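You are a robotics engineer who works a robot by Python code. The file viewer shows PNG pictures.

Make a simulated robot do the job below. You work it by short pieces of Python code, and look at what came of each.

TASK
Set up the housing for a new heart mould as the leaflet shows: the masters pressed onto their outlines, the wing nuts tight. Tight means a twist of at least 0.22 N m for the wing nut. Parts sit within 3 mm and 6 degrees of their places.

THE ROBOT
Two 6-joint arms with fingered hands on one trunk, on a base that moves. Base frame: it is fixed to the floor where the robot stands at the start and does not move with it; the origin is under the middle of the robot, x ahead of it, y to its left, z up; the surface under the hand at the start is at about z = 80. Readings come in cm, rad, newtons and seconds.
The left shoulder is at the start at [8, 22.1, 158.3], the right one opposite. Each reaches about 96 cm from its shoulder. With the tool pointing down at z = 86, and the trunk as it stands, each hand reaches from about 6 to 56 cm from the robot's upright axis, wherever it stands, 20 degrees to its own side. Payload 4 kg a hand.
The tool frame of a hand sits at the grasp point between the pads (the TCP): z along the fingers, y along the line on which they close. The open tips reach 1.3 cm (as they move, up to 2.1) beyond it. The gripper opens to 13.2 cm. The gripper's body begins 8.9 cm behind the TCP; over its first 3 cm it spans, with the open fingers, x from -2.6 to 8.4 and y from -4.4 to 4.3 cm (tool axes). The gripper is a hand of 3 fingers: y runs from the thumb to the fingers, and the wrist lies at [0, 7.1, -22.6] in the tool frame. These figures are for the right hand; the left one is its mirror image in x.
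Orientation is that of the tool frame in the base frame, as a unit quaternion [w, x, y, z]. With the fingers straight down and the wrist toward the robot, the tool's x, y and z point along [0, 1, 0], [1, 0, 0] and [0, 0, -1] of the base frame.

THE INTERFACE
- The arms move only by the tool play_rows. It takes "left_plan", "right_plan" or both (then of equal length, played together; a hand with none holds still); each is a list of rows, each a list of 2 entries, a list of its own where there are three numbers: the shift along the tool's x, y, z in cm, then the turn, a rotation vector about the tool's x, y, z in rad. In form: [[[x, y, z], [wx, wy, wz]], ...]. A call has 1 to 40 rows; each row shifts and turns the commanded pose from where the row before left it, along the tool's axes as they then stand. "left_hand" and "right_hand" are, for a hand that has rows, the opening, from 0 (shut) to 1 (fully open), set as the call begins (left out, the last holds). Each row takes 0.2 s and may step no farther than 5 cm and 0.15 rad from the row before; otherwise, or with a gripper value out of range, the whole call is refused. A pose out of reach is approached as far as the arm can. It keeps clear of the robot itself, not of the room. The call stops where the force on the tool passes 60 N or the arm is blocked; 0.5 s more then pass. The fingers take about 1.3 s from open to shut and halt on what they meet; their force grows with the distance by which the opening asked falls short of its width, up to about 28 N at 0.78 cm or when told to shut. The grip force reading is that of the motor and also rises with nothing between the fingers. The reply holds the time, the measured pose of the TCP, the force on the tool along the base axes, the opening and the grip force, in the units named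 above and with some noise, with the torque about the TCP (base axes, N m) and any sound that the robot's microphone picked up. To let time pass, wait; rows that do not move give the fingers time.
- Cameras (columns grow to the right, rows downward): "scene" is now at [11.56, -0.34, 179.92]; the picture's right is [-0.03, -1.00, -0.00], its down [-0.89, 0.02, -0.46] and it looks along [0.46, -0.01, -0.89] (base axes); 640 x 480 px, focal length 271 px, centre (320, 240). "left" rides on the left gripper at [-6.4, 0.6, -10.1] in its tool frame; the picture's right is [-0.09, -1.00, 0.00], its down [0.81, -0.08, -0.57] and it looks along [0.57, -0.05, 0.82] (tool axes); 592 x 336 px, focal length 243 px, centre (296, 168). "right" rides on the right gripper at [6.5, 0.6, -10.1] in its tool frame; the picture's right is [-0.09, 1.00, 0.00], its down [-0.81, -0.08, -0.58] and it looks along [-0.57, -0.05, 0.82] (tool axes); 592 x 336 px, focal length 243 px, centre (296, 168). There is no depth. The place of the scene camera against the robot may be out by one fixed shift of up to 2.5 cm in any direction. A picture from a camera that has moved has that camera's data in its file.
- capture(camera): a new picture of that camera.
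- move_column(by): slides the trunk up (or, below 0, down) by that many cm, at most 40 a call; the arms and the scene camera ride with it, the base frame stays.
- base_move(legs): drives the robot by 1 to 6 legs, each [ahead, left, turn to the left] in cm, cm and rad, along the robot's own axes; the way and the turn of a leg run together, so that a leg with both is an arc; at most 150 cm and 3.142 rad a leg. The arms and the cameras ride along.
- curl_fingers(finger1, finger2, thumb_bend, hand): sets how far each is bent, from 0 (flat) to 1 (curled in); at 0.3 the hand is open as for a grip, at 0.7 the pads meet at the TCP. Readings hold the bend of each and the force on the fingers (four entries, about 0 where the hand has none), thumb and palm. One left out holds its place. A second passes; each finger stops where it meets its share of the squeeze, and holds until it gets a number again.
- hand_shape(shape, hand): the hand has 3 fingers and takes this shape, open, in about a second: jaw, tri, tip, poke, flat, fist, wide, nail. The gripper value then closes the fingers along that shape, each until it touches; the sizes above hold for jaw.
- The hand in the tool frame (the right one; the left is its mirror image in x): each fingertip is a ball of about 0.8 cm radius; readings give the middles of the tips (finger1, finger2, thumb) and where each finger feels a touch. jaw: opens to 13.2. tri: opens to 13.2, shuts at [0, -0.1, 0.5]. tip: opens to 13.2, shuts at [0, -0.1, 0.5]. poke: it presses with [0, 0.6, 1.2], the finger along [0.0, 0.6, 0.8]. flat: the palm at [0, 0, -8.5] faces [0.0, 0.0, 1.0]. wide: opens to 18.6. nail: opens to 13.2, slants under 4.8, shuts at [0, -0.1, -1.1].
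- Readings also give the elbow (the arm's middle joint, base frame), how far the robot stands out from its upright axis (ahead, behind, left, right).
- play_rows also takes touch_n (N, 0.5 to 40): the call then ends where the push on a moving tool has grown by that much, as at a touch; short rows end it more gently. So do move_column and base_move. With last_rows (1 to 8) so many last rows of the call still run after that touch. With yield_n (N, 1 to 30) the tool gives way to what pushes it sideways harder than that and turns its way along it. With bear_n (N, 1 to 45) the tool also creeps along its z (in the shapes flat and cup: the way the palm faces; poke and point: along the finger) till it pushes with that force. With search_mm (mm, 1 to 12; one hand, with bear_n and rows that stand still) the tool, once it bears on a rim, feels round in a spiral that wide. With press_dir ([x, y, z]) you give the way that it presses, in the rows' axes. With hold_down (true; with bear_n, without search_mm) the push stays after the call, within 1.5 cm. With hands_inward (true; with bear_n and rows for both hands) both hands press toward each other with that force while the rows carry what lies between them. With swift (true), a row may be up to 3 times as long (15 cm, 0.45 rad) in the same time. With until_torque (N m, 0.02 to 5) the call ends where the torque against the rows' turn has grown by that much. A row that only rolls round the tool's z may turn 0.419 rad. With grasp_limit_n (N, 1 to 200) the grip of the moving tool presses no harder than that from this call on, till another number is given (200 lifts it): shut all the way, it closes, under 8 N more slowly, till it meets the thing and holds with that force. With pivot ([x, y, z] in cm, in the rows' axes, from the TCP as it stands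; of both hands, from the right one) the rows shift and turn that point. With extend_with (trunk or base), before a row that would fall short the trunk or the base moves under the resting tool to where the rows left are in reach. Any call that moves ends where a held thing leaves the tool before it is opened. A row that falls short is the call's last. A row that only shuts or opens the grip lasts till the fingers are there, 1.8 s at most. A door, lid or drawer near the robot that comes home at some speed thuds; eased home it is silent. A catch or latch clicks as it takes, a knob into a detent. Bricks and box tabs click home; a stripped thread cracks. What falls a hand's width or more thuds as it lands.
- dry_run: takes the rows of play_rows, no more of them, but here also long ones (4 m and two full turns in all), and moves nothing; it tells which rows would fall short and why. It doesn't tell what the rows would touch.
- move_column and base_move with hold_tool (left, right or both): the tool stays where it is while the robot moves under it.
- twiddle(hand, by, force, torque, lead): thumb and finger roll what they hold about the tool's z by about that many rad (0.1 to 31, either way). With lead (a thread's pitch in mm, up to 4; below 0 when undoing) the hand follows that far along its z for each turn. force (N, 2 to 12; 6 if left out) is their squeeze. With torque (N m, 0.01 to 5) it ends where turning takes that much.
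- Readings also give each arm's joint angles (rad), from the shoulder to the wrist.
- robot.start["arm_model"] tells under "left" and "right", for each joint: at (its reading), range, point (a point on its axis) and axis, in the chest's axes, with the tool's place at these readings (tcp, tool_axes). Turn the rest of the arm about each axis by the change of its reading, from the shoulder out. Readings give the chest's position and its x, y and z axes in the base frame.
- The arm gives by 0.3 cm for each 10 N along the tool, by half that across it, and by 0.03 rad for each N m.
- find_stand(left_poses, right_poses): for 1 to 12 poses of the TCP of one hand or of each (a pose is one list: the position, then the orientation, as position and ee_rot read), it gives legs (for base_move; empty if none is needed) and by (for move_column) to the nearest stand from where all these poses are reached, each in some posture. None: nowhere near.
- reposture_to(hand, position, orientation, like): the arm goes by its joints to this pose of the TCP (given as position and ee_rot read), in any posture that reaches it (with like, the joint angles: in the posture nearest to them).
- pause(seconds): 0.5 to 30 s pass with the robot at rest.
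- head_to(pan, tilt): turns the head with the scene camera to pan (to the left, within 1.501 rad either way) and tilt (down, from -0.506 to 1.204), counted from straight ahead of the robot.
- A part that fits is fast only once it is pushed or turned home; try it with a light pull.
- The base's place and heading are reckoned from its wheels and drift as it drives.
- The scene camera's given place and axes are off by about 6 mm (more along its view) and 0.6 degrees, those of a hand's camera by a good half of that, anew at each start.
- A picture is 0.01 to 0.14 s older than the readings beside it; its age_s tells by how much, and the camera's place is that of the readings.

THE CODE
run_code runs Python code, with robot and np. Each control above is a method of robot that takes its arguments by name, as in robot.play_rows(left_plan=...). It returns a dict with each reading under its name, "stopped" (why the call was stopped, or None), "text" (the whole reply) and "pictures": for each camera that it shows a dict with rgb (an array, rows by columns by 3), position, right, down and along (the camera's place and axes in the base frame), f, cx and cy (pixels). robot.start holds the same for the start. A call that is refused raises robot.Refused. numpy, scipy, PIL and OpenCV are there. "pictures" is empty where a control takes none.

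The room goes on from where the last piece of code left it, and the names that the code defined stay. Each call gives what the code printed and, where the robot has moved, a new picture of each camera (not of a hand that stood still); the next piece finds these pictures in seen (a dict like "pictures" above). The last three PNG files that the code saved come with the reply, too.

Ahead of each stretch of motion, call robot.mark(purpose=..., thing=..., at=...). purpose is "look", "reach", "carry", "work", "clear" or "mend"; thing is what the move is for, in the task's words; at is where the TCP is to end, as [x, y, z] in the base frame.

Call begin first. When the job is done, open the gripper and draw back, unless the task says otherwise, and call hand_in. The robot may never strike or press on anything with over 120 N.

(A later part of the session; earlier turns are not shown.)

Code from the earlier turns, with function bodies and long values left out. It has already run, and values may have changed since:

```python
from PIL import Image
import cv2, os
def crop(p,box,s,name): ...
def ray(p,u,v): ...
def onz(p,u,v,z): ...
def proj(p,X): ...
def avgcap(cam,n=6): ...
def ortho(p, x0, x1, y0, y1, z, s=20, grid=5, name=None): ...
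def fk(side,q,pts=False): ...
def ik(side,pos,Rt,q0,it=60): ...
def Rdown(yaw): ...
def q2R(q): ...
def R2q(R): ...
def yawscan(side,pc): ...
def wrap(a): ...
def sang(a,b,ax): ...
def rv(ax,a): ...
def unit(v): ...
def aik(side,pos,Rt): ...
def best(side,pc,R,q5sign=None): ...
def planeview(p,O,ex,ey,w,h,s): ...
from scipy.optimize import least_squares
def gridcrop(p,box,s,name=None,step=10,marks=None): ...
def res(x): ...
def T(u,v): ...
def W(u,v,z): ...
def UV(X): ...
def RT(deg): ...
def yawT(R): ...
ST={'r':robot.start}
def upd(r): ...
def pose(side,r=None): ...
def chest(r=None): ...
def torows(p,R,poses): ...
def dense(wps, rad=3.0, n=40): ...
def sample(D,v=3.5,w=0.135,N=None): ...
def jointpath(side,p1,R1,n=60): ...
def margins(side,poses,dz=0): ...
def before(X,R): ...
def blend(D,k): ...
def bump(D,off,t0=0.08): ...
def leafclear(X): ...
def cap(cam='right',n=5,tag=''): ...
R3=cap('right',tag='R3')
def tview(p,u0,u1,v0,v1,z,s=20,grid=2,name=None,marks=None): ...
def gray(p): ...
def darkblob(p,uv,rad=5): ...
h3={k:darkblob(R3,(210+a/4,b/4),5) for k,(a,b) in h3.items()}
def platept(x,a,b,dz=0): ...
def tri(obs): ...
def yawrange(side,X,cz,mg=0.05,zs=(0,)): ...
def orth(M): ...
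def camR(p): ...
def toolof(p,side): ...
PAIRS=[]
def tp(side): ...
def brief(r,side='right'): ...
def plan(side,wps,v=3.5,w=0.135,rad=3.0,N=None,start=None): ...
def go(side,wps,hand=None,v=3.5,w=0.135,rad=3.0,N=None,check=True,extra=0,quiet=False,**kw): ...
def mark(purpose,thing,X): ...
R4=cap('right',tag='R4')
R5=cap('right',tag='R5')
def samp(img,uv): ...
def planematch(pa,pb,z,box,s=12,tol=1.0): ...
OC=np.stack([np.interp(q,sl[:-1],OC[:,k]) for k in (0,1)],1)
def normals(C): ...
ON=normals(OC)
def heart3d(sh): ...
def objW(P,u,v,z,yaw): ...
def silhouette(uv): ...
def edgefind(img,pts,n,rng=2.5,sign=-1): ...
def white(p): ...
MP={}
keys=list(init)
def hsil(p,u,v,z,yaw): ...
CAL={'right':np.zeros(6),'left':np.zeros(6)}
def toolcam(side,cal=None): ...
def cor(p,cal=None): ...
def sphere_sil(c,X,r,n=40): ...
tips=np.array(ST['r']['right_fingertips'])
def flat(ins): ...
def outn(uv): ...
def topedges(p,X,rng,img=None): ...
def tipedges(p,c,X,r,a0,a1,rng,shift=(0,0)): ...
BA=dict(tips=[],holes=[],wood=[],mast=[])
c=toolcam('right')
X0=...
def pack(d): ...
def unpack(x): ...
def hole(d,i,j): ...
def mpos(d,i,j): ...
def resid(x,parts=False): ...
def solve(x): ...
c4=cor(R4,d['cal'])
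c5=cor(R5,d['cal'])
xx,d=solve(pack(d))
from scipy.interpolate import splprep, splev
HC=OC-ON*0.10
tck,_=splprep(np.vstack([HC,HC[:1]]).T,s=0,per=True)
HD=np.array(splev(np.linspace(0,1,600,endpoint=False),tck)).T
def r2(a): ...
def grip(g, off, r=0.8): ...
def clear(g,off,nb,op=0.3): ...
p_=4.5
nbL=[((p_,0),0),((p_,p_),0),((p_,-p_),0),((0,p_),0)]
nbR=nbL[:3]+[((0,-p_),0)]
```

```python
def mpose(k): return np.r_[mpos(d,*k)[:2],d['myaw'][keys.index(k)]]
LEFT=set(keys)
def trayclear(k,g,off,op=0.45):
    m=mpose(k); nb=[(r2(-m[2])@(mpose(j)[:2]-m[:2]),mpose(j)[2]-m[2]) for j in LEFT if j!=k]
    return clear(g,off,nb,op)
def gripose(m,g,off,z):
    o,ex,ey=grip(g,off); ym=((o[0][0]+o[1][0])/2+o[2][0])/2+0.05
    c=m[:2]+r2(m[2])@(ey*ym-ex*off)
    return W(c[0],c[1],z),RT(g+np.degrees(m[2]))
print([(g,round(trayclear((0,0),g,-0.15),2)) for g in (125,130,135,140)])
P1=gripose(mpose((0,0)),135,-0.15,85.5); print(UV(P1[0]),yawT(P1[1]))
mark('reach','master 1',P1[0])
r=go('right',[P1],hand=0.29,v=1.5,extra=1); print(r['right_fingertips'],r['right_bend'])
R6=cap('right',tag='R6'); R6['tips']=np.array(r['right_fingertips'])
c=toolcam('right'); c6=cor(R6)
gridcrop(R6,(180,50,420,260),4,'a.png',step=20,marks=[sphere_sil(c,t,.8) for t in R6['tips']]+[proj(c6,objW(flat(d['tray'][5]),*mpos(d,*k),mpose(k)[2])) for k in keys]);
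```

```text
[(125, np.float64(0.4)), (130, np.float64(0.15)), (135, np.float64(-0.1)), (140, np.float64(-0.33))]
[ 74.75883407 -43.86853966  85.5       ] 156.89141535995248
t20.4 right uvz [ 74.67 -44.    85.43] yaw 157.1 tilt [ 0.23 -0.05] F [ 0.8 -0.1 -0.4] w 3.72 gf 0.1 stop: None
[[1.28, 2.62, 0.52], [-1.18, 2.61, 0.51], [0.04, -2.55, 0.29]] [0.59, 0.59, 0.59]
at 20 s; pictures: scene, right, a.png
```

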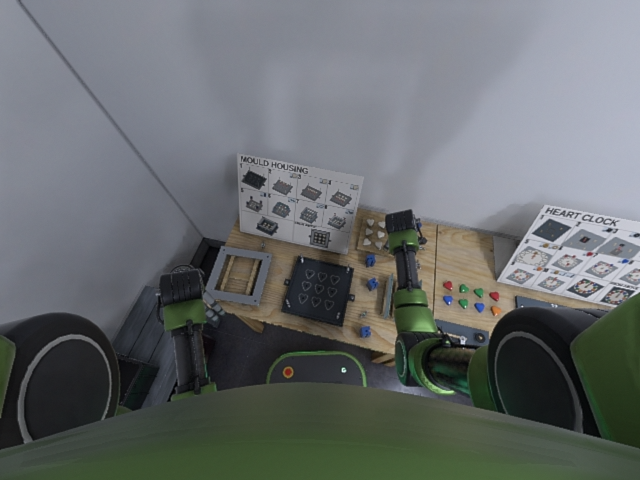

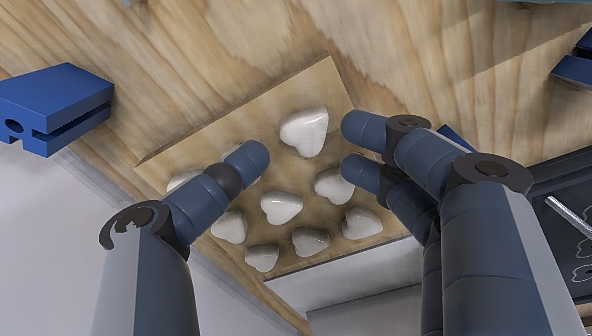

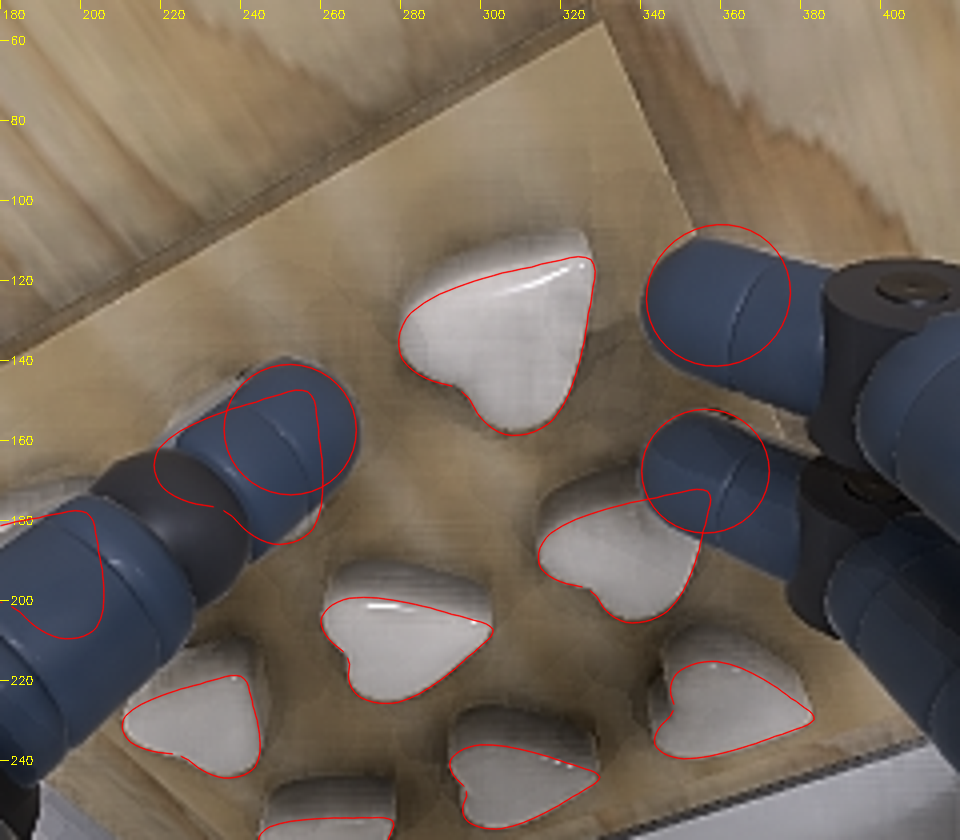

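```python
c=toolcam('right')
def onx(c,px,x): d_=ray(c,*px); return c['position']+d_*(x-c['position'][0])/d_[0]
for nm,px,xs in [('f1 distal hub',(408,122.5),(2.1,2.3)),('f2 distal hub',(398,171),(-0.3,-0.1)),('f1 2nd hub',(491,168),(2.3,2.5)),('thumb 2nd hub',(133,219),(1.1,1.3)),('thumb distal ball',(224,180),(0,)),('open f1 distal',(497,121),(2.1,2.3)),('open f1 2nd',(537,176),(2.3,2.5)),('open thumb 2nd',(105,229),(1.1,1.3))]:
    print(nm,[onx(c,px,x).round(2) for x in xs])
gridcrop(R6,(60,90,592,336),2.4,'a.png',step=20);
S3=cap('scene',6); gridcrop(S3,(360,195,450,275),9,'b.png');
```

```text
f1 distal hub [array([ 2.1 ,  3.98, -1.36]), array([ 2.3 ,  3.8 , -1.76])]
f2 distal hub [array([-0.3 ,  4.05, -1.16]), array([-0.1 ,  3.93, -1.42])]
f1 2nd hub [array([ 2.3 ,  4.79, -4.71]), array([ 2.5 ,  4.56, -4.97])]
thumb 2nd hub [array([ 1.1 , -5.41, -4.53]), array([ 1.3 , -5.19, -4.74])]
thumb distal ball [array([ 0.  , -3.6 , -1.35])]
open f1 distal [array([ 2.1 ,  6.92, -1.79]), array([ 2.3 ,  6.6 , -2.17])]
open f1 2nd [array([ 2.3 ,  5.59, -5.14]), array([ 2.5 ,  5.31, -5.37])]
open thumb 2nd [array([ 1.1 , -6.08, -4.88]), array([ 1.3 , -5.84, -5.07])]
at 20 s; pictures: a.png, b.png
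```

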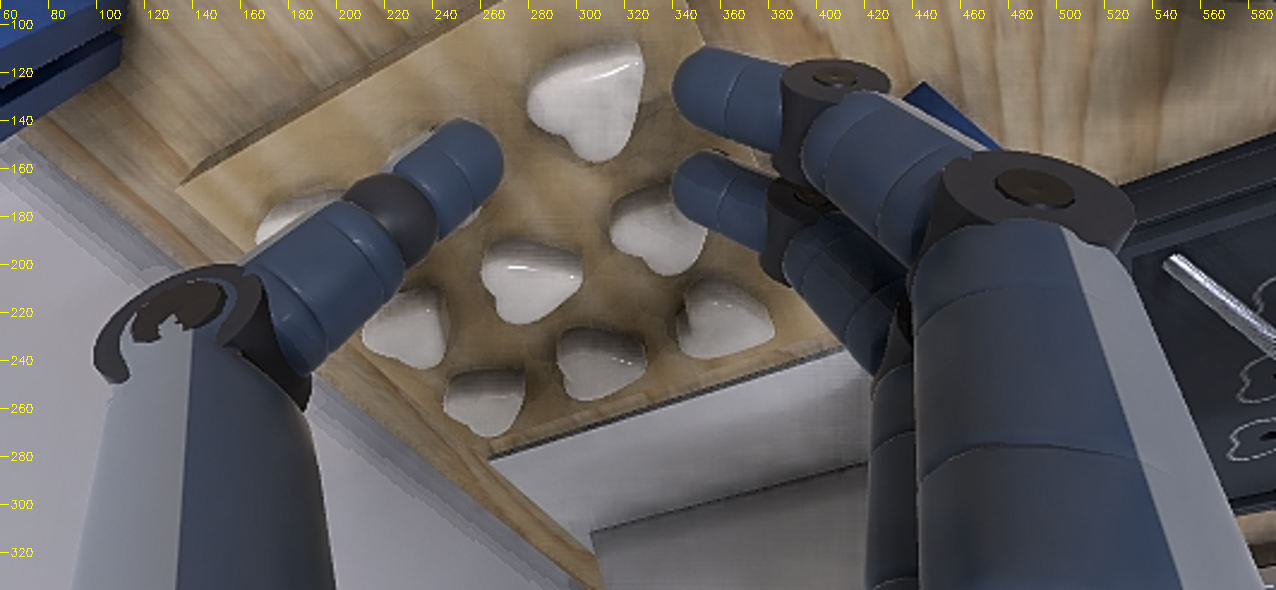

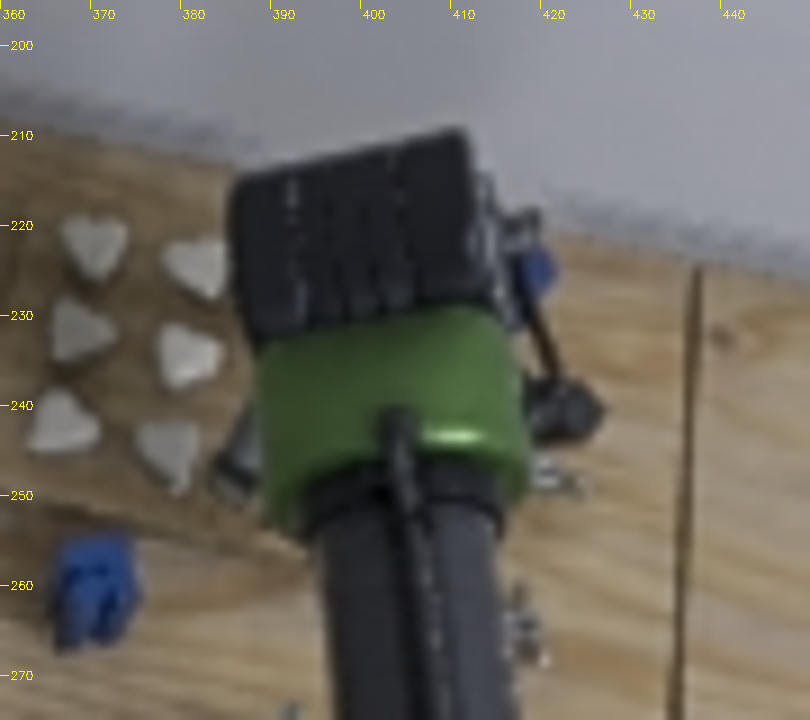

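```python
c=toolcam('right'); tp6=R6['tips']
BA['tips']+=[tipedges(R6,c,tp6[2],.8,-30,60,2),tipedges(R6,c,tp6[0],.8,150,230,2),tipedges(R6,c,np.array([1.2,2.62,.5]),.8,150,230,2)][::2]
for k in [(0,0),(1,1)]: BA['mast'].append((R6,k)+topedges(cor(R6),objW(flat(d['tray'][5]),*mpos(d,*k),mpose(k)[2]),2))
BA['wood']+=[(R5,R6,m[0],m[1],m[4]) for m in planematch(cor(R5),cor(R6),80.1,(60,92,-62,-30),tol=.5) if not (70<m[2][0]<87.5 and -48<m[2][1]<-30)]
xx,d=solve(xx); CAL['right']=d['cal'].copy()
c6=cor(R6)
a=gridcrop(R6,(265,95,345,175),7,marks=[proj(c6,objW(flat(0.1),*mpos(d,0,0)[:2],d['tray'][2]-h,mpose((0,0))[2]))[np.r_[30:62]] for h in (0.8,1.0,1.2)])
b=gridcrop(R6,(245,180,325,260),7,marks=[proj(c6,objW(flat(0.1),*mpos(d,1,1)[:2],d['tray'][2]-h,mpose((1,1))[2]))[np.r_[40:62]] for h in (0.8,1.0,1.2)])
Image.fromarray(np.hstack([a,b])).save('a.png')
c3,c4,c5=cor(R3),cor(R4),cor(R5)
X,e=tri([(c3,(70,107)),(c4,(313.3,22.5)),(c5,(321,33.5)),(c6,(330.7,55))]); print('tray corner',UV(X),e)
```

```text
cal [-0.1974, -0.4537, 0.4332, 0.0003, 0.0024, -0.0069] +- [0.0189, 0.0115, 0.0336, 0.0004, 0.0005, 0.0003]
zt [79.9771] +- [0.0384]
plate [52.9183, -22.3074, 81.8876, 0.0214, 4.454] +- [0.0138, 0.0161, 0.0395, 0.0012, 0.0072]
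tray [79.0307, -39.0339, 82.5042, 0.0217, 4.5286, 0.1205] +- [0.0099, 0.018, 0.0354, 0.0007, 0.0047, 0.0036]
rt [0.8427] +- [0.0143]
{'tips': (96, 0.13), 'holes': (24, 0.22), 'wood': (94, 0.47), 'mast': (1656, 0.12), 'prior': (7, 0.27)}
tray corner [ 71.68189638 -46.71161915  81.48533643] [array([-0.2, -0.4]), array([-0.3,  0.5]), array([ 0.2, -0.8]), array([0.2, 1. ])]
at 20 s; pictures: a.png
```

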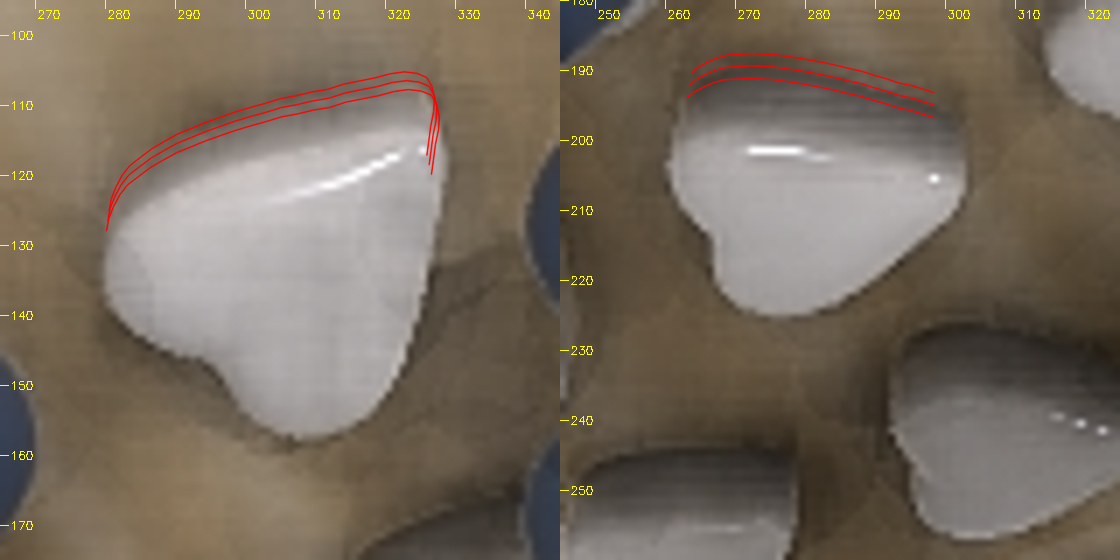

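```python
from scipy.spatial import cKDTree
def fingerpts(yf,yt,n=8):
    # spheres (x,y,z,r) in the right tool frame for tip centres at yf (fingers) and -yt (thumb)
    def I(y,tab): return [np.interp(y,[0.8,2.6,7.4],c) for c in zip(*tab)]
    out=[]
    def chain(x,js):
        for a,b in zip(js[:-1],js[1:]):
            for t in np.linspace(0,1,n): out.append([x]+list(np.array(a)*(1-t)+np.array(b)*t))
    for x,y in zip((1.2,-1.2),np.broadcast_to(yf,2)):
        chain(x,[(y,.5,.8),I(y,[(2.7,-.9,.88),(3.95,-1.45,.88),(6.85,-1.9,.88)]),I(y,[(4.4,-4.2,1.05),(4.75,-4.75,1.05),(5.55,-5.15,1.05)]),(3.3,-9,1.1),(2.5,-12.7,1.1)])
    j=[(yt,.33,.8),I(yt,[(2.3,-1.0,.85),(3.6,-1.35,.85),(6.9,-1.6,.85)]),I(yt,[(4.9,-4.2,1.15),(5.3,-4.6,1.15),(6.0,-4.9,1.15)]),(3.3,-9,1.15),(2.5,-12.7,1.15)]
    chain(0,[(-a,b,c_) for a,b,c_ in j])
    return np.array(out)
BODY=np.array([[x,y,z,1.4] for x in (-1.4,1.4) for y in (-3,0,3) for z in (-10.3,-12.4)]+[[0,-.2+7.3*t,-13.8-8.8*t,3.3] for t in np.linspace(0,1,6)]+[[-2.9,1.3,-15.6,1.1],[6.7,.6,-11,1.9],[4.5,.6,-13,1.0]])
def heartdist(P,c,a,z0):
    Q=(P[:,:2]-c)@r2(a); dd=HT.query(Q)[0]; ins=np.array([cv2.pointPolygonTest(HDf,(float(x),float(y)),False)>0 for x,y in Q]); dd=np.where(ins,-dd,dd)
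    return (np.hypot(np.maximum(dd+.25,0),np.maximum(P[:,2]-(z0+.95),0))-.25-P[:,3]).min()
HT=cKDTree(HD); HDf=HD.astype(np.float32)
def handuv(pos,R,yf,yt,body=True):
    S=np.vstack([fingerpts(yf,yt),BODY]) if body else fingerpts(yf,yt)
    return np.c_[UV(pos+S[:,:3]@R.T),S[:,3]]
def leafdist(P):
    du=np.maximum((68.8-P[:,0])*np.cos(np.radians(30))+(P[:,2]-80)*np.sin(np.radians(30)),0); dv=np.maximum(-28.5-P[:,1],0); dz=np.maximum(P[:,2]-106.2,0)
    return (np.sqrt(np.maximum(du,dz)**2+dv**2)-P[:,3]).min()
def studs(): return [UV(platept(d['plate'],a*8.15,b*8.15))[:2] for a in (-1,1) for b in (-1,1)]
def studdist(P): return min((np.hypot(np.linalg.norm(P[:,:2]-s,axis=1),np.maximum(P[:,2]-88.7,0))-P[:,3]-.3).min() for s in studs())
def goff(g): return np.interp(g,[105,120,130,170,180,190,230,240],[0,0,-.15,-.15,0,.15,.15,0])
def handat(m,g,z,op):
    o=grip(g,goff(g))[0]; pos,R=gripose(m,g,goff(g),z); h=max(o[0][0],o[1][0])-((o[0][0]+o[1][0])/2+o[2][0])/2; h2=((o[0][0]+o[1][0])/2-o[2][0])/2
    return handuv(pos,R,h2+op,h2+op)
GS=list(range(105,230,5))
print('g     ',' '.join('%5d'%g for g in GS))
for k in keys:
    m=mpose(k); print('master',k,'alpha %.0f'%np.degrees(m[2]))
    Hs=[handat(m,g,82.9,.4) for g in GS]
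    for j in keys:
        if j==k: continue
        v=[heartdist(P[P[:,2]<85],mpose(j)[:2],mpose(j)[2],81.5) for P in Hs]
        if min(v)<0.25: print(j,' '.join('%5.1f'%a if a<.45 else '    .' for a in v))
    if k[1]==2: print('leaf  ',' '.join('%5.1f'%min(leafdist(P+[0,0,dz,0]) for dz in (0,3,6,9)) for P in Hs))
```

```text
g        105   110   115   120   125   130   135   140   145   150   155   160   165   170   175   180   185   190   195   200   205   210   215   220   225
master (0, 0) alpha 22
(0, 1)  -0.0   0.1   0.2   0.3     .     .     .     .     .     .     .     .     .     .     .     .     .     .     .     .     .     .   0.3   0.1  -0.0
(1, 0)     .     .     .     .   0.4   0.2  -0.0  -0.3  -0.4  -0.5  -0.4  -0.3  -0.2  -0.0   0.2     .     .     .     .     .     .     .     .     .     .
master (0, 1) alpha 24
(0, 0)     .     .     .     .     .     .     .     .     .     .     .     .     .     .     .     .     .     .     .   0.3   0.1  -0.1  -0.2  -0.4  -0.5
(0, 2)  -0.3  -0.2   0.0   0.2     .     .     .     .     .     .     .     .     .     .     .     .     .     .     .     .     .     .   0.3   0.1  -0.2
(1, 1)     .     .     .     .     .     .   0.4   0.2  -0.0  -0.2  -0.3  -0.4  -0.5  -0.4  -0.2   0.0   0.3     .     .     .     .     .     .     .     .
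master (0, 2) alpha -33
(0, 1)   0.1  -0.1  -0.3  -0.5  -0.5  -0.6  -0.6  -0.5  -0.3  -0.1   0.1   0.3     .     .     .     .     .     .     .     .     .     .     .     .     .
(1, 2)     .     .     .     .     .     .     .     .     .     .     .     .     .     .     .     .     .   0.4   0.2  -0.0  -0.2  -0.4  -0.5  -0.6  -0.5
leaf     0.4   0.4   0.4   0.5   0.5   0.5   0.4   0.4   0.5   0.5   0.7   0.9   1.2   1.5   1.7   1.9   2.2   2.4   2.7   3.1   3.4   3.3   3.0   2.8   2.5
master (1, 0) alpha 27
(0, 0)   0.2   0.1   0.0  -0.1  -0.3  -0.5  -0.5  -0.5  -0.4  -0.2   0.0   0.1   0.0  -0.1  -0.2  -0.3  -0.3  -0.4  -0.4  -0.3  -0.2   0.0   0.2   0.4     .
(1, 1)  -0.0   0.2   0.4     .     .     .     .     .     .     .     .     .     .     .     .     .     .     .     .     .   0.4   0.2  -0.0  -0.2  -0.4
(2, 0)     .     .     .   0.3   0.2  -0.0  -0.2  -0.4  -0.6  -0.5  -0.4  -0.3  -0.1   0.1   0.4     .     .     .     .     .     .     .     .     .     .
master (1, 1) alpha -12
(0, 1)     .     .     .     .     .     .   0.4   0.2   0.1  -0.0  -0.1  -0.3  -0.4  -0.4  -0.4  -0.3  -0.2  -0.1  -0.0   0.1  -0.0  -0.1  -0.3  -0.4  -0.5
(1, 0)  -0.5  -0.5  -0.5  -0.4  -0.2  -0.1   0.1   0.4     .     .     .     .     .     .     .     .     .     .     .     .     .     .     .     .     .
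(1, 2)  -0.1  -0.3  -0.4  -0.5  -0.5  -0.4  -0.3  -0.1   0.1   0.3     .     .     .     .     .     .     .     .     .     .     .     .     .     .     .
(2, 1)     .     .     .     .     .     .     .     .     .     .     .   0.4   0.2   0.0  -0.1  -0.1  -0.2  -0.1  -0.1  -0.0   0.1   0.2   0.4     .     .
master (1, 2) alpha -18
(0, 2)     .     .     .     .     .     .   0.4   0.2  -0.0  -0.2  -0.4  -0.5  -0.5  -0.4  -0.4  -0.3  -0.1  -0.0   0.1   0.1  -0.2  -0.4  -0.5  -0.6  -0.6
(1, 1)  -0.1  -0.2  -0.3  -0.3  -0.2  -0.2  -0.1   0.1   0.3     .     .     .     .     .     .     .     .     .     .     .     .     .     .     .     .
(2, 2)     .     .     .     .     .     .     .     .     .     .     .     .     .     .   0.2   0.0  -0.3  -0.5  -0.5  -0.4  -0.3  -0.1   0.1   0.3     .
leaf    -0.4  -0.2   0.1   0.3   0.3   0.4   0.5   0.6   0.7   0.9   1.1   1.3   1.6   1.9   1.9   1.9   1.9   1.9   2.1   2.3   2.5   2.4   2.2   2.0   1.8
master (2, 0) alpha 22
(1, 0)     .   0.3   0.2  -0.0  -0.3  -0.5  -0.6  -0.6  -0.5  -0.4  -0.2   0.1   0.2   0.0  -0.1  -0.2  -0.3  -0.4  -0.5  -0.5  -0.4  -0.2  -0.0   0.2   0.4
(2, 1)  -0.0   0.0   0.1   0.2   0.4     .     .     .     .     .     .     .     .     .     .     .     .     .     .     .     .     .   0.4   0.2   0.0
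master (2, 1) alpha 29
(1, 1)  -0.2  -0.3  -0.3  -0.4  -0.3  -0.2  -0.2  -0.1  -0.1  -0.1  -0.2  -0.3  -0.3  -0.2  -0.2  -0.1  -0.1  -0.0  -0.0   0.0   0.1   0.3     .     .     .
(2, 0)     .     .     .     .     .     .     .     .     .     .     .     .     .     .     .     .     .     .   0.3   0.1  -0.1  -0.2  -0.4  -0.5  -0.5
(2, 2)   0.2   0.3     .     .     .     .     .     .     .     .     .     .     .     .     .     .     .     .     .     .   0.4   0.1  -0.1  -0.2  -0.3
master (2, 2) alpha 9
(1, 2)     .   0.4   0.2  -0.0  -0.3  -0.5  -0.5  -0.5  -0.4  -0.3  -0.1  -0.0   0.1   0.0  -0.1  -0.2  -0.3  -0.4  -0.4  -0.4  -0.3  -0.1  -0.1   0.0   0.2
(2, 1)  -0.0   0.2   0.4     .     .     .     .     .     .     .     .     .     .     .     .     .     .     .     .     .     .   0.4   0.2   0.0  -0.2
leaf    -1.8  -1.4  -1.0  -0.5  -0.1   0.3   0.6   0.9   1.3   1.6   1.9   1.9   2.0   2.0   2.1   2.1   2.2   2.0   1.8   1.6   1.4   1.2   0.8   0.5   0.2
at 20 s; pictures: none, as the robot has not moved
```

```python
def hpose(k): return np.r_[UV(hole(d,*k))[:2],d['plate'][3]]
print('g     ',' '.join('%5d'%g for g in GS))
Hs=[handat(hpose((1,1)),g,83.1,.3) for g in GS]
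for j in keys:
    if j==(1,1): continue
    v=[heartdist(P[P[:,2]<85],hpose(j)[:2],hpose(j)[2],81.7) for P in Hs]
    if min(v)<0.45: print(j,' '.join('%5.1f'%a if a<.65 else '    .' for a in v))
for k in [(2,0),(2,2),(0,0),(0,2)]:
    print('s',k,' '.join('%5.1f'%min(studdist(handat(hpose(k),g,83.1+dz,.3)) for dz in (0,2,4)) for g in GS))
for g in GS:
    o=grip(g,goff(g))[0]; print(g,[round(float(a[0]),2) for a in o],[round(float(a[1])) for a in o],end=' | ')
```

```text
g        105   110   115   120   125   130   135   140   145   150   155   160   165   170   175   180   185   190   195   200   205   210   215   220   225
(0, 1)     .     .   0.5   0.3   0.1  -0.1  -0.3  -0.3  -0.3  -0.3  -0.2  -0.3  -0.2  -0.1  -0.0   0.1  -0.0  -0.1  -0.2  -0.3  -0.2  -0.3  -0.3  -0.3  -0.3
(1, 0)  -0.3  -0.2  -0.1   0.1   0.3   0.4   0.6     .     .     .     .     .     .     .     .     .     .     .     .     .     .     .     .   0.5   0.3
(1, 2)  -0.3  -0.3  -0.3  -0.2  -0.0   0.2   0.3   0.5     .     .     .     .     .     .     .     .     .     .     .     .     .     .     .     .   0.6
(2, 1)     .     .     .     .     .     .     .     .     .   0.6   0.4   0.2  -0.0  -0.2  -0.3  -0.3  -0.3  -0.2  -0.0   0.2   0.4   0.6     .     .     .
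s (2, 0)   1.2   0.8   0.4  -0.1  -0.5  -0.8  -1.3  -1.1  -0.7  -0.2   0.2   0.6   1.0   1.5   1.9   2.4   2.9   3.3   3.6   3.8   3.9   3.7   3.5   3.4   3.4
s (2, 2)   2.2   2.4   2.6   2.8   3.1   3.4   3.6   3.8   4.1   4.2   4.0   3.8   3.6   3.3   2.9   2.4   1.9   1.5   1.0   0.6   0.2  -0.2  -0.7  -1.1  -1.3
s (0, 0)   3.4   3.7   3.9   3.7   3.6   3.5   3.4   3.1   2.9   2.7   2.5   2.3   2.0   1.8   1.5   1.2   0.9   0.6   0.2  -0.2  -0.5  -0.7  -0.7  -0.4  -0.1
s (0, 2)   0.1  -0.3  -0.6  -0.7  -0.6  -0.2  -0.1  -0.4  -0.7  -0.7  -0.5  -0.2   0.2   0.6   0.9   1.2   1.5   1.8   2.0   2.3   2.5   2.7   2.9   3.1   3.4
105 [1.58, 1.95, -2.28] [-14, 20, -14] | 110 [1.65, 1.9, -2.32] [-15, 17, -9] | 115 [1.71, 1.84, -2.35] [-14, 14, -9] | 120 [1.79, 1.78, -2.38] [-3, 18, -7] | 125 [1.88, 1.75, -2.39] [-7, 16, -6] | 130 [1.96, 1.72, -2.4] [-13, 16, -6] | 135 [2.03, 1.68, -2.4] [-17, 19, -3] | 140 [2.09, 1.64, -2.4] [-21, 22, -1] | 145 [2.12, 1.61, -2.38] [-28, 26, 2] | 150 [2.12, 1.6, -2.35] [-37, 29, 8] | 155 [2.07, 1.59, -2.3] [-46, 32, 12] | 160 [1.98, 1.59, -2.24] [-54, 39, 14] | 165 [1.81, 1.61, -2.17] [-65, 38, 17] | 170 [1.59, 1.64, -2.1] [-60, 45, 18] | 175 [1.6, 1.61, -2.0] [-60, 46, 22] | 180 [1.59, 1.59, -1.89] [-60, 60, -25] | 185 [1.61, 1.6, -2.0] [-46, 60, -22] | 190 [1.64, 1.59, -2.1] [-45, 60, -18] | 195 [1.61, 1.81, -2.17] [-38, 65, -17] | 200 [1.59, 1.98, -2.24] [-39, 54, -14] | 205 [1.59, 2.07, -2.3] [-32, 46, -12] | 210 [1.6, 2.12, -2.35] [-29, 37, -8] | 215 [1.61, 2.12, -2.38] [-26, 28, -2] | 220 [1.64, 2.09, -2.4] [-22, 21, 1] | 225 [1.68, 2.03, -2.4] [-19, 17, 3] |
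at 20 s; pictures: none, as the robot has not moved
```

```python
g=127; m=mpose((0,0)); P=gripose(m,g,goff(g),84.2); print(UV(P[0]).round(2),yawT(P[1]))
mark('reach','master 1',P[0]-[0,0,1.3])
r=go('right',[P],v=1.0,w=0.08,extra=1)
r=go('right',[(P[0]-[0,0,.6],P[1]),(P[0]-[0,0,1.9],P[1])],v=0.2,rad=0,touch_n=2.0)
print(r['right_finger forces'],r['right_fingertips'])
R7=cap('right',tag='R7'); c7=cor(R7); c=toolcam('right')
gridcrop(R7,(200,80,400,240),5,'a.png',step=20,marks=[sphere_sil(c,np.array(t),.8) for t in r['right_fingertips']]+[proj(c7,objW(flat(d['tray'][5]),*mpos(d,*k),mpose(k)[2])) for k in keys]);
```

```text
[ 74.75 -43.87  84.2 ] 148.69664796298005
t21.5 right uvz [ 74.88 -43.91  84.36] yaw 148.7 tilt [ 0.07 -0.04] F [ 0.2  0.7 -0.1] w 3.77 gf 0.1 stop: None
t23.8 right uvz [ 74.65 -43.75  83.15] yaw 148.7 tilt [-0.08 -0.12] F [-0.6 -0.8  0.5] w 3.74 gf 0.0 stop: stopped in row 9 (right hand): the force on the tool changed by as much as was asked; the commanded pose now lies on the row's line, as far along as the tool got
   > stopped in row 9 (right hand): the force on the tool changed by as much as was asked; the commanded pose now lies on the row's line, as far along as the tool got
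[0.1, 0.0, 0.0, 0.0, 0.0, 0.0] [[1.23, 2.68, 0.46], [-1.17, 2.66, 0.52], [0.03, -2.83, 0.41]]
at 24 s; pictures: scene, right, a.png
```

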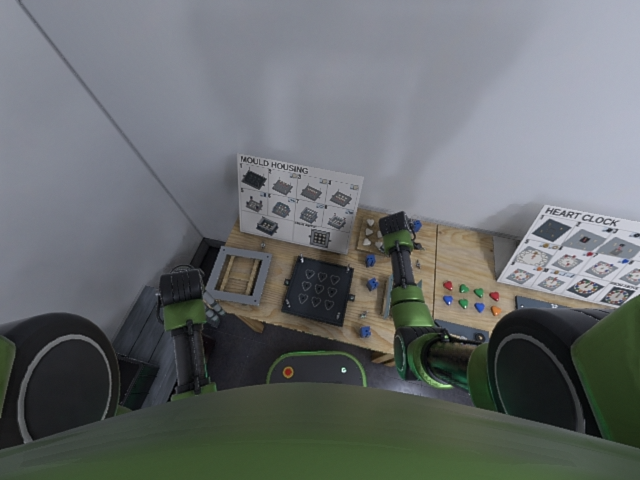

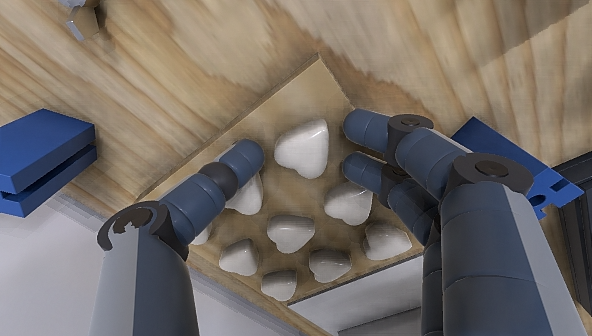

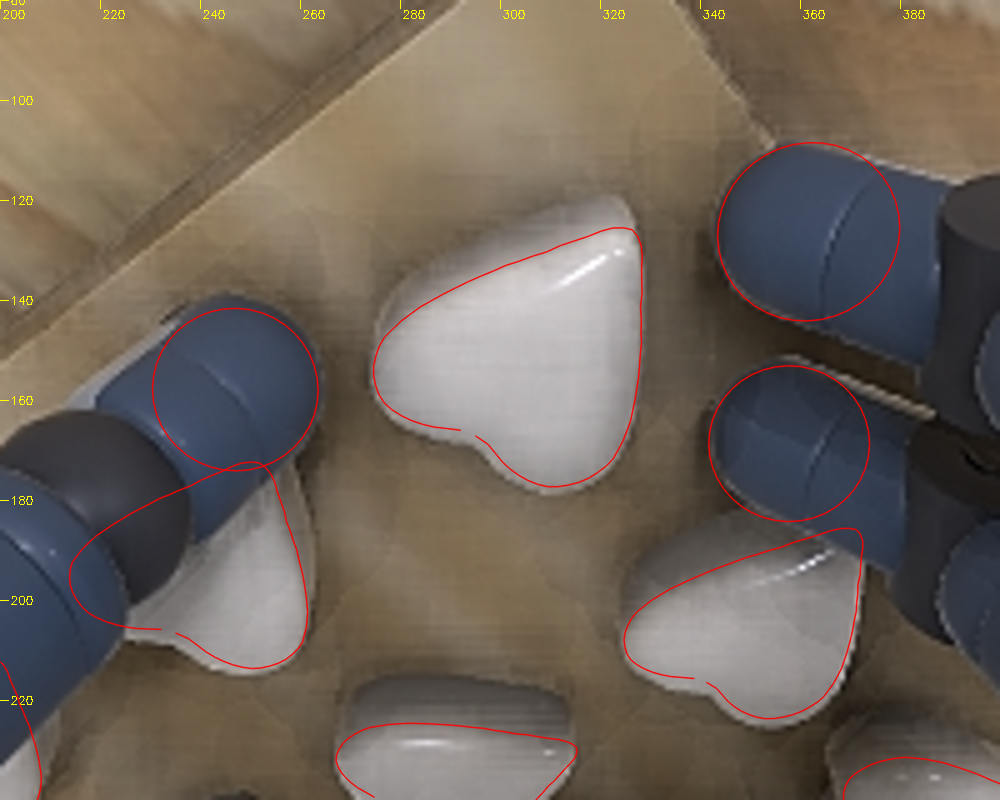

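```python
R7['tips']=np.array(r['right_fingertips'])
for k in [(0,0),(0,1)]: BA['mast'].append((R7,k)+topedges(cor(R7),objW(flat(d['tray'][5]),*mpos(d,*k),mpose(k)[2]),2.5))
BA['wood']+=[(R6,R7,m[0],m[1],m[4]) for m in planematch(cor(R6),cor(R7),80.1,(60,92,-62,-30),tol=.5) if not (70<m[2][0]<87.5 and -48<m[2][1]<-30)]
BA['wood']+=[(R5,R7,m[0],m[1],m[4]) for m in planematch(cor(R5),cor(R7),80.1,(60,92,-62,-30),tol=.5) if not (70<m[2][0]<87.5 and -48<m[2][1]<-30)]
xx,d=solve(xx); CAL['right']=d['cal'].copy()
rs=resid(xx,True); i=0
for p,k,n,e,w in BA['mast']:
    v=rs['mast'][i:i+72]; i+=72
    if k==(0,0) or p is R7 or p is R6: print(p['tag'],k,round(float(v.sum()/max(w.sum()*.5,1e-6)),2),round(float(np.sqrt((v**2).sum()/((w*.5)**2).sum())),2))
for (pa,pb,a,b,Lw),v in zip(BA['wood'],rs['wood'].reshape(-1,2)):
    if np.abs(v).max()>.9: print(pa['tag'],pb['tag'],a.round(),b.round(),v.round(1))
a=gridcrop(R6,(300,40,345,75),12); b=gridcrop(R7,(296,40,341,75),12); c_=gridcrop(R7,(120,170,165,205),12); e_=gridcrop(R6,(120,140,165,175),12)
Image.fromarray(np.vstack([np.hstack([a,b]),np.hstack([e_,c_])])).save('a.png')
```

```text
cal [-0.203, -0.4402, 0.4666, 0.0018, 0.001, -0.0066] +- [0.0181, 0.0111, 0.0331, 0.0003, 0.0004, 0.0003]
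zt [80.0133] +- [0.0365]
plate [52.9774, -22.2811, 81.8313, 0.0213, 4.459] +- [0.0129, 0.0158, 0.0392, 0.0012, 0.007]
tray [79.0409, -39.0449, 82.578, 0.0208, 4.5112, 0.1239] +- [0.0096, 0.0156, 0.0339, 0.0007, 0.0044, 0.0034]
rt [0.8506] +- [0.0143]
{'tips': (96, 0.13), 'holes': (24, 0.23), 'wood': (130, 0.47), 'mast': (1800, 0.16), 'prior': (7, 0.28)}
R5 (0, 0) -0.05 0.31
R4 (0, 0) -0.01 0.25
R3 (0, 0) -0.01 0.27
R6 (0, 0) 0.47 0.81
R6 (1, 1) 0.44 0.65
R7 (0, 0) -0.41 0.57
R7 (0, 1) -0.7 0.82
R4 R5 [258. 181.] [250. 225.] [ 1.7 -2.2]
R5 R6 [381.  40.] [414.  57.] [0.4 1.1]
R5 R6 [404.  50.] [445.  69.] [0.2 1.1]
R5 R6 [426.  60.] [475.  80.] [0.2 1. ]
R5 R6 [423.  41.] [473.  56.] [0.2 1. ]
R5 R6 [449.  85.] [504. 110.] [-0.2  1.2]
R5 R6 [445.  51.] [503.  68.] [0.2 0.9]
R6 R7 [505. 113.] [549.  94.] [ 0.6 -1.9]
R6 R7 [504.  93.] [546.  68.] [ 0.4 -1.1]
at 24 s; pictures: a.png
```

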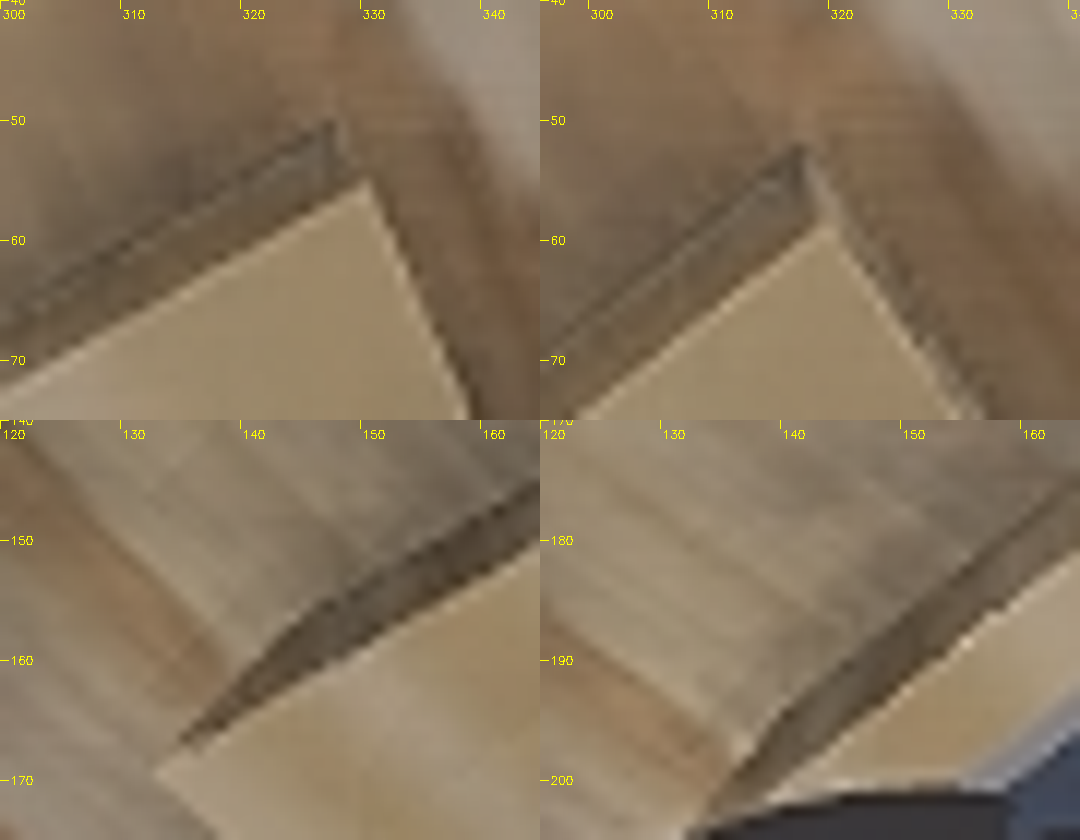

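```python
LOG=[]
def upd(r):
    ST['r']=r; LOG.append({k:v for k,v in r.items() if k not in ('pictures',)}); return r
def show(r):
    p,R=tp('right'); c_,A_=chest(r); f=fk('right',r['right_joint angles'])
    print('cam',UV(p).round(2),'read',UV(np.array(r['right_position'])).round(2),'fk',f[0].round(2),'chest',c_,r['right_joint angles'],r['right_fingertips'],r['right_contact_force'],r['trunk travel left (down, up)'])
show(ST['r'])
for i in range(2):
    r=upd(robot.pause(seconds=0.5)); show(r)
for s_,a_,(p1_,R1_) in PAIRS: print(s_,UV(a_[0]-p1_).round(2))
```

```text
cam [ 74.65 -43.75  83.15] read [ 74.65 -43.89  83.03] fk [ 52.38 -29.05 -65.92] chest [ 23.07 -25.99 149.34] [0.044, 0.065, 0.0, 1.428, -0.562, -1.035, -2.173] [[1.23, 2.68, 0.46], [-1.17, 2.66, 0.52], [0.03, -2.83, 0.41]] [-0.4, -0.9, 0.5] [-74.6, 9.4]
cam [ 74.62 -43.75  83.15] read [ 74.63 -43.89  83.03] fk [ 52.38 -29.05 -65.92] chest [ 23.05 -25.99 149.34] [0.044, 0.065, 0.0, 1.428, -0.562, -1.035, -2.173] [[1.23, 2.68, 0.46], [-1.17, 2.66, 0.52], [0.03, -2.83, 0.41]] [-1.0, 0.2, -0.2] [-74.6, 9.4]
cam [ 74.63 -43.75  83.16] read [ 74.64 -43.9   83.04] fk [ 52.38 -29.05 -65.92] chest [ 23.04 -26.   149.34] [0.044, 0.065, 0.0, 1.428, -0.562, -1.035, -2.173] [[1.23, 2.68, 0.46], [-1.17, 2.66, 0.52], [0.03, -2.83, 0.41]] [-0.3, 0.1, -0.5] [-74.6, 9.4]
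right [-0.03 -0.01 -0.02]
right [-0.08 -0.11  0.12]
left [0.09 0.07 0.19]
right [-0.04 -0.09 -0.02]
right [-0.08 -0.02 -0.09]
right [-0.   -0.14 -0.12]
at 25 s; pictures: scene
```

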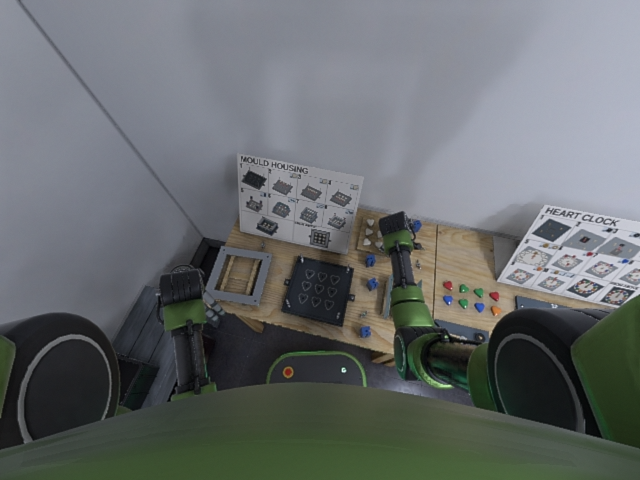

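```python
def cor(p,cal=None,dt=None):
    side=p['cam']
    if 't0' not in p:
        t,R=toolof(p,side); p['t0']=(t+p['tool'][0])/2; p['R']=R
    t=p['t0']+(p.get('dt',0) if dt is None else dt); R=p['R']; c=toolcam(side,cal); q=dict(p)
    q['position']=t+R@c['position']
    for k in ('right','down','along'): q[k]=R@c[k]
    q['t']=t
    return q
def tp(side):
    p=robot.capture(camera=side)['pictures'][side]; t,R=toolof(p,side); return (t+pose(side)[0])/2,R
BV=[R3,R4,R5,R6,R7]
def setviews():
    global xx,d
    dd=dict(d); dd['dt']=np.concatenate([p.get('dt',np.zeros(3)) for p in BV]); X0['dt']=np.zeros(3*len(BV)); xx=pack(dd); d=unpack(xx)
def resid(x,parts=False):
    d=unpack(x); out={}
    cache={p['tag']:cor(p,d['cal'],d['dt'][3*i:3*i+3]) for i,p in enumerate(BV)}; C=lambda p:cache[p['tag']]
    c=toolcam('right',d['cal'])
    out['tips']=[((sphere_sil(c,X,d['rt'][0],72)[k]-e)*n).sum(1)*w*0.12 for X,k,n,e,w in BA['tips']]
    out['holes']=[(proj(C(p),hole(d,*k))-px)*2 for p,k,px in BA['holes']]
    out['wood']=[Lw@(UV(onz(C(pa),*a,d['zt'][0])-onz(C(pb),*b,d['zt'][0]))[:2])*10 for pa,pb,a,b,Lw in BA['wood']]
    F=flat(d['tray'][5])
    out['mast']=[((proj(C(p),objW(F,*mpos(d,*k),d['myaw'][keys.index(k)]))-e)*n).sum(1)*w*0.5 for p,k,n,e,w in BA['mast']]
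    out['prior']=[d['cal'][:3]/0.35*.3,d['cal'][3:]/0.006*.3,(d['rt']-0.8)/0.03*.3,d['dt']/0.06*.3]
    out={k:np.concatenate(v) for k,v in out.items() if len(v)}
    return out if parts else np.concatenate(list(out.values()))
def solve(x):
    o=least_squares(resid,x,loss='soft_l1',f_scale=.4,x_scale='jac'); d=unpack(o.x)
    sd=unpack(np.sqrt(np.diag(np.linalg.pinv(o.jac.T@o.jac)))*.3)
    for k in d:
        if k not in('myaw','dt'): print(k,d[k].round(4 if k=='cal' else 3).tolist(),'+-',sd[k].round(4 if k=='cal' else 3).tolist())
    for i,p in enumerate(BV): p['dt']=d['dt'][3*i:3*i+3].copy()
    print('dt',d['dt'].round(2).tolist())
    print({k:(len(v),round(float(np.sqrt(np.mean(v**2))),2)) for k,v in resid(o.x,True).items()})
    CAL['right']=d['cal'].copy()
    return o.x,d
c=toolcam('right'); t7=R7['tips']
BA['tips']+=[tipedges(R7,c,t7[2],.8,-30,60,3),tipedges(R7,c,t7[0],.8,150,230,2),tipedges(R7,c,t7[1],.8,150,230,2)]
setviews(); xx,d=solve(xx)
print(tri([(cor(R3),(70,107)),(cor(R4),(313.3,22.5)),(cor(R5),(321,33.5)),(cor(R6),(330.6,54.8)),(cor(R7),(320.2,58.3))]))
print(UV(cor(R7)['t']))
```

```text
cal [-0.209, -0.3972, 0.3335, 0.0045, 0.0035, -0.0051] +- [0.0366, 0.0243, 0.0534, 0.001, 0.0013, 0.0024]
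zt [79.895] +- [0.11]
plate [52.82, -22.044, 81.568, 0.02, 4.519] +- [0.105, 0.114, 0.113, 0.003, 0.021]
tray [79.11, -39.063, 82.504, 0.02, 4.555, 0.111] +- [0.047, 0.067, 0.101, 0.003, 0.019, 0.006]
rt [0.801] +- [0.018]
dt [-0.2, 0.06, 0.03, -0.01, -0.01, 0.03, 0.04, -0.03, -0.0, 0.05, -0.0, 0.01, 0.01, -0.0, -0.11]
{'tips': (139, 0.09), 'holes': (24, 0.16), 'wood': (130, 0.31), 'mast': (1800, 0.11), 'prior': (22, 0.3)}
(array([ 81.16529301, -27.23617838,  81.44227452]), [array([-0.2, -0.3]), array([-0.3,  0.3]), array([ 0.1, -0.3]), array([0.2, 0.6]), array([ 0.2, -0.1])])
[ 74.66194501 -43.82421602  82.98240459]
at 25 s; pictures: none, as the robot has not moved
```

```python
Z=[[0,0,0],[0,0,0]]
def still(side,hand=None,n=1,**kw):
    a={side+'_plan':[Z]*n}
    if hand is not None: a[side+'_hand']=float(hand)
    r=upd(robot.play_rows(**a,**kw)); brief(r,side); return r
def fing(r,side='right'): print('   tips',r[side+'_fingertips'],'ff',r[side+'_finger forces'],'T',r[side+'_wrist_torque'])
mark('reach','master 1',cor(R7)['t'])
r=still('right',hand=0,grasp_limit_n=16); fing(r)
R8=cap('right',tag='R8'); c8=cor(R8); c=toolcam('right')
gridcrop(R8,(220,90,400,220),5,'a.png',step=20,marks=[sphere_sil(c,np.array(t),.8) for t in r['right_fingertips']]+[proj(c8,objW(flat(d['tray'][5]),*mpos(d,*k),mpose(k)[2])) for k in keys]);
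```

```text
t26.4 right uvz [ 74.63 -43.84  83.09] yaw 148.7 tilt [-0.05 -0.14] F [ 0.2 -0.6  0.8] w 2.15 gf 16.3 stop: None
   > left_mean force: [-0.09, 0.06, -0.4]
   > right_mean force: [0.21, -0.09, 0.26]
   > right_touch: [[0.9, 1.26, 0.5], [-0.98, 1.19, 0.62], [-0.11, -1.3, 0.61]]
   tips [[1.22, 1.76, 0.45], [-1.22, 1.81, 0.46], [0.01, -1.73, 0.3]] ff [7.3, 7.4, 0.0, 0.0, 13.0, 0.0] T [0.0, -0.01, -0.04]
at 26 s; pictures: scene, right, a.png
```

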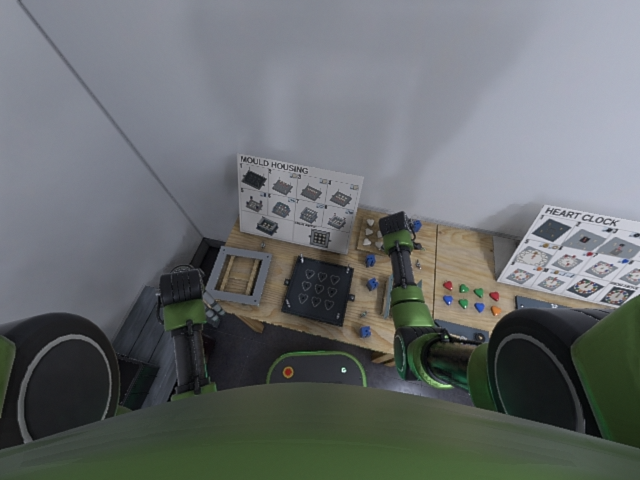

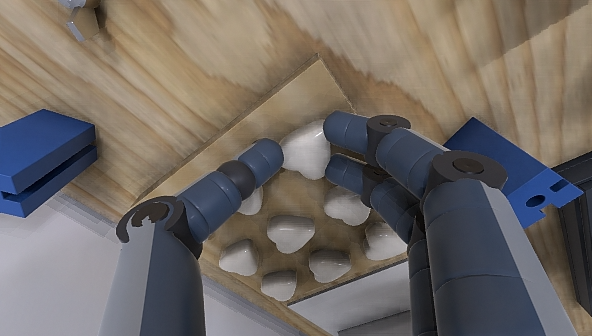

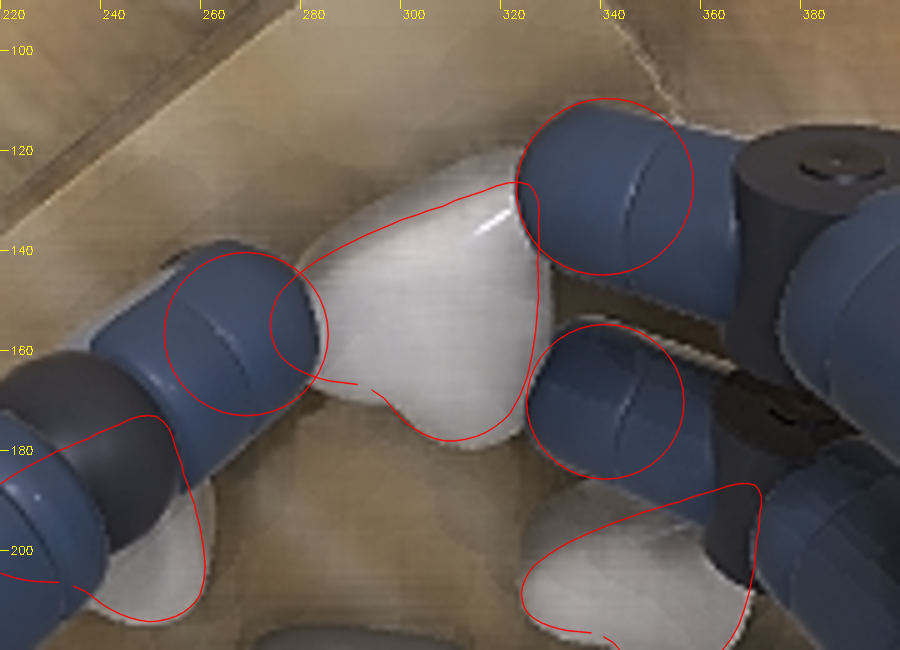

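```python
p0,R0_=tp('right')
mark('carry','master 1',p0+[0,0,2.5])
r=go('right',[(p0+[0,0,2.5],R0_)],v=0.5,extra=1); fing(r)
R9=cap('right',tag='R9'); c9=cor(R9)
a=gridcrop(R8,(250,95,370,200),5,step=20); b=gridcrop(R9,(250,95,370,200),5,step=20,marks=[proj(c9,W(*mpos(d,0,0)[:2],81.45))])
Image.fromarray(np.hstack([a,b])).save('a.png')
```

```text
t28.3 right uvz [ 74.69 -43.8   85.47] yaw 148.8 tilt [-0.34 -0.16] F [-0.5  0.   3.8] w 0.32 gf 0.1 stop: stopped in row 8 (right hand): the held thing left the tool; the commanded pose is now the measured one
   > right_touch: [[0.76, 0.82, 1.36], -, -]
   > stopped in row 8 (right hand): the held thing left the tool; the commanded pose is now the measured one
   tips [[1.25, 0.99, 0.53], [-1.2, 0.87, 0.44], [-0.01, -0.98, 0.43]] ff [3.7, 0.0, 0.1, 0.0, 0.0, 0.1] T [0.02, 0.04, 0.0]
at 28 s; pictures: scene, right, a.png
```

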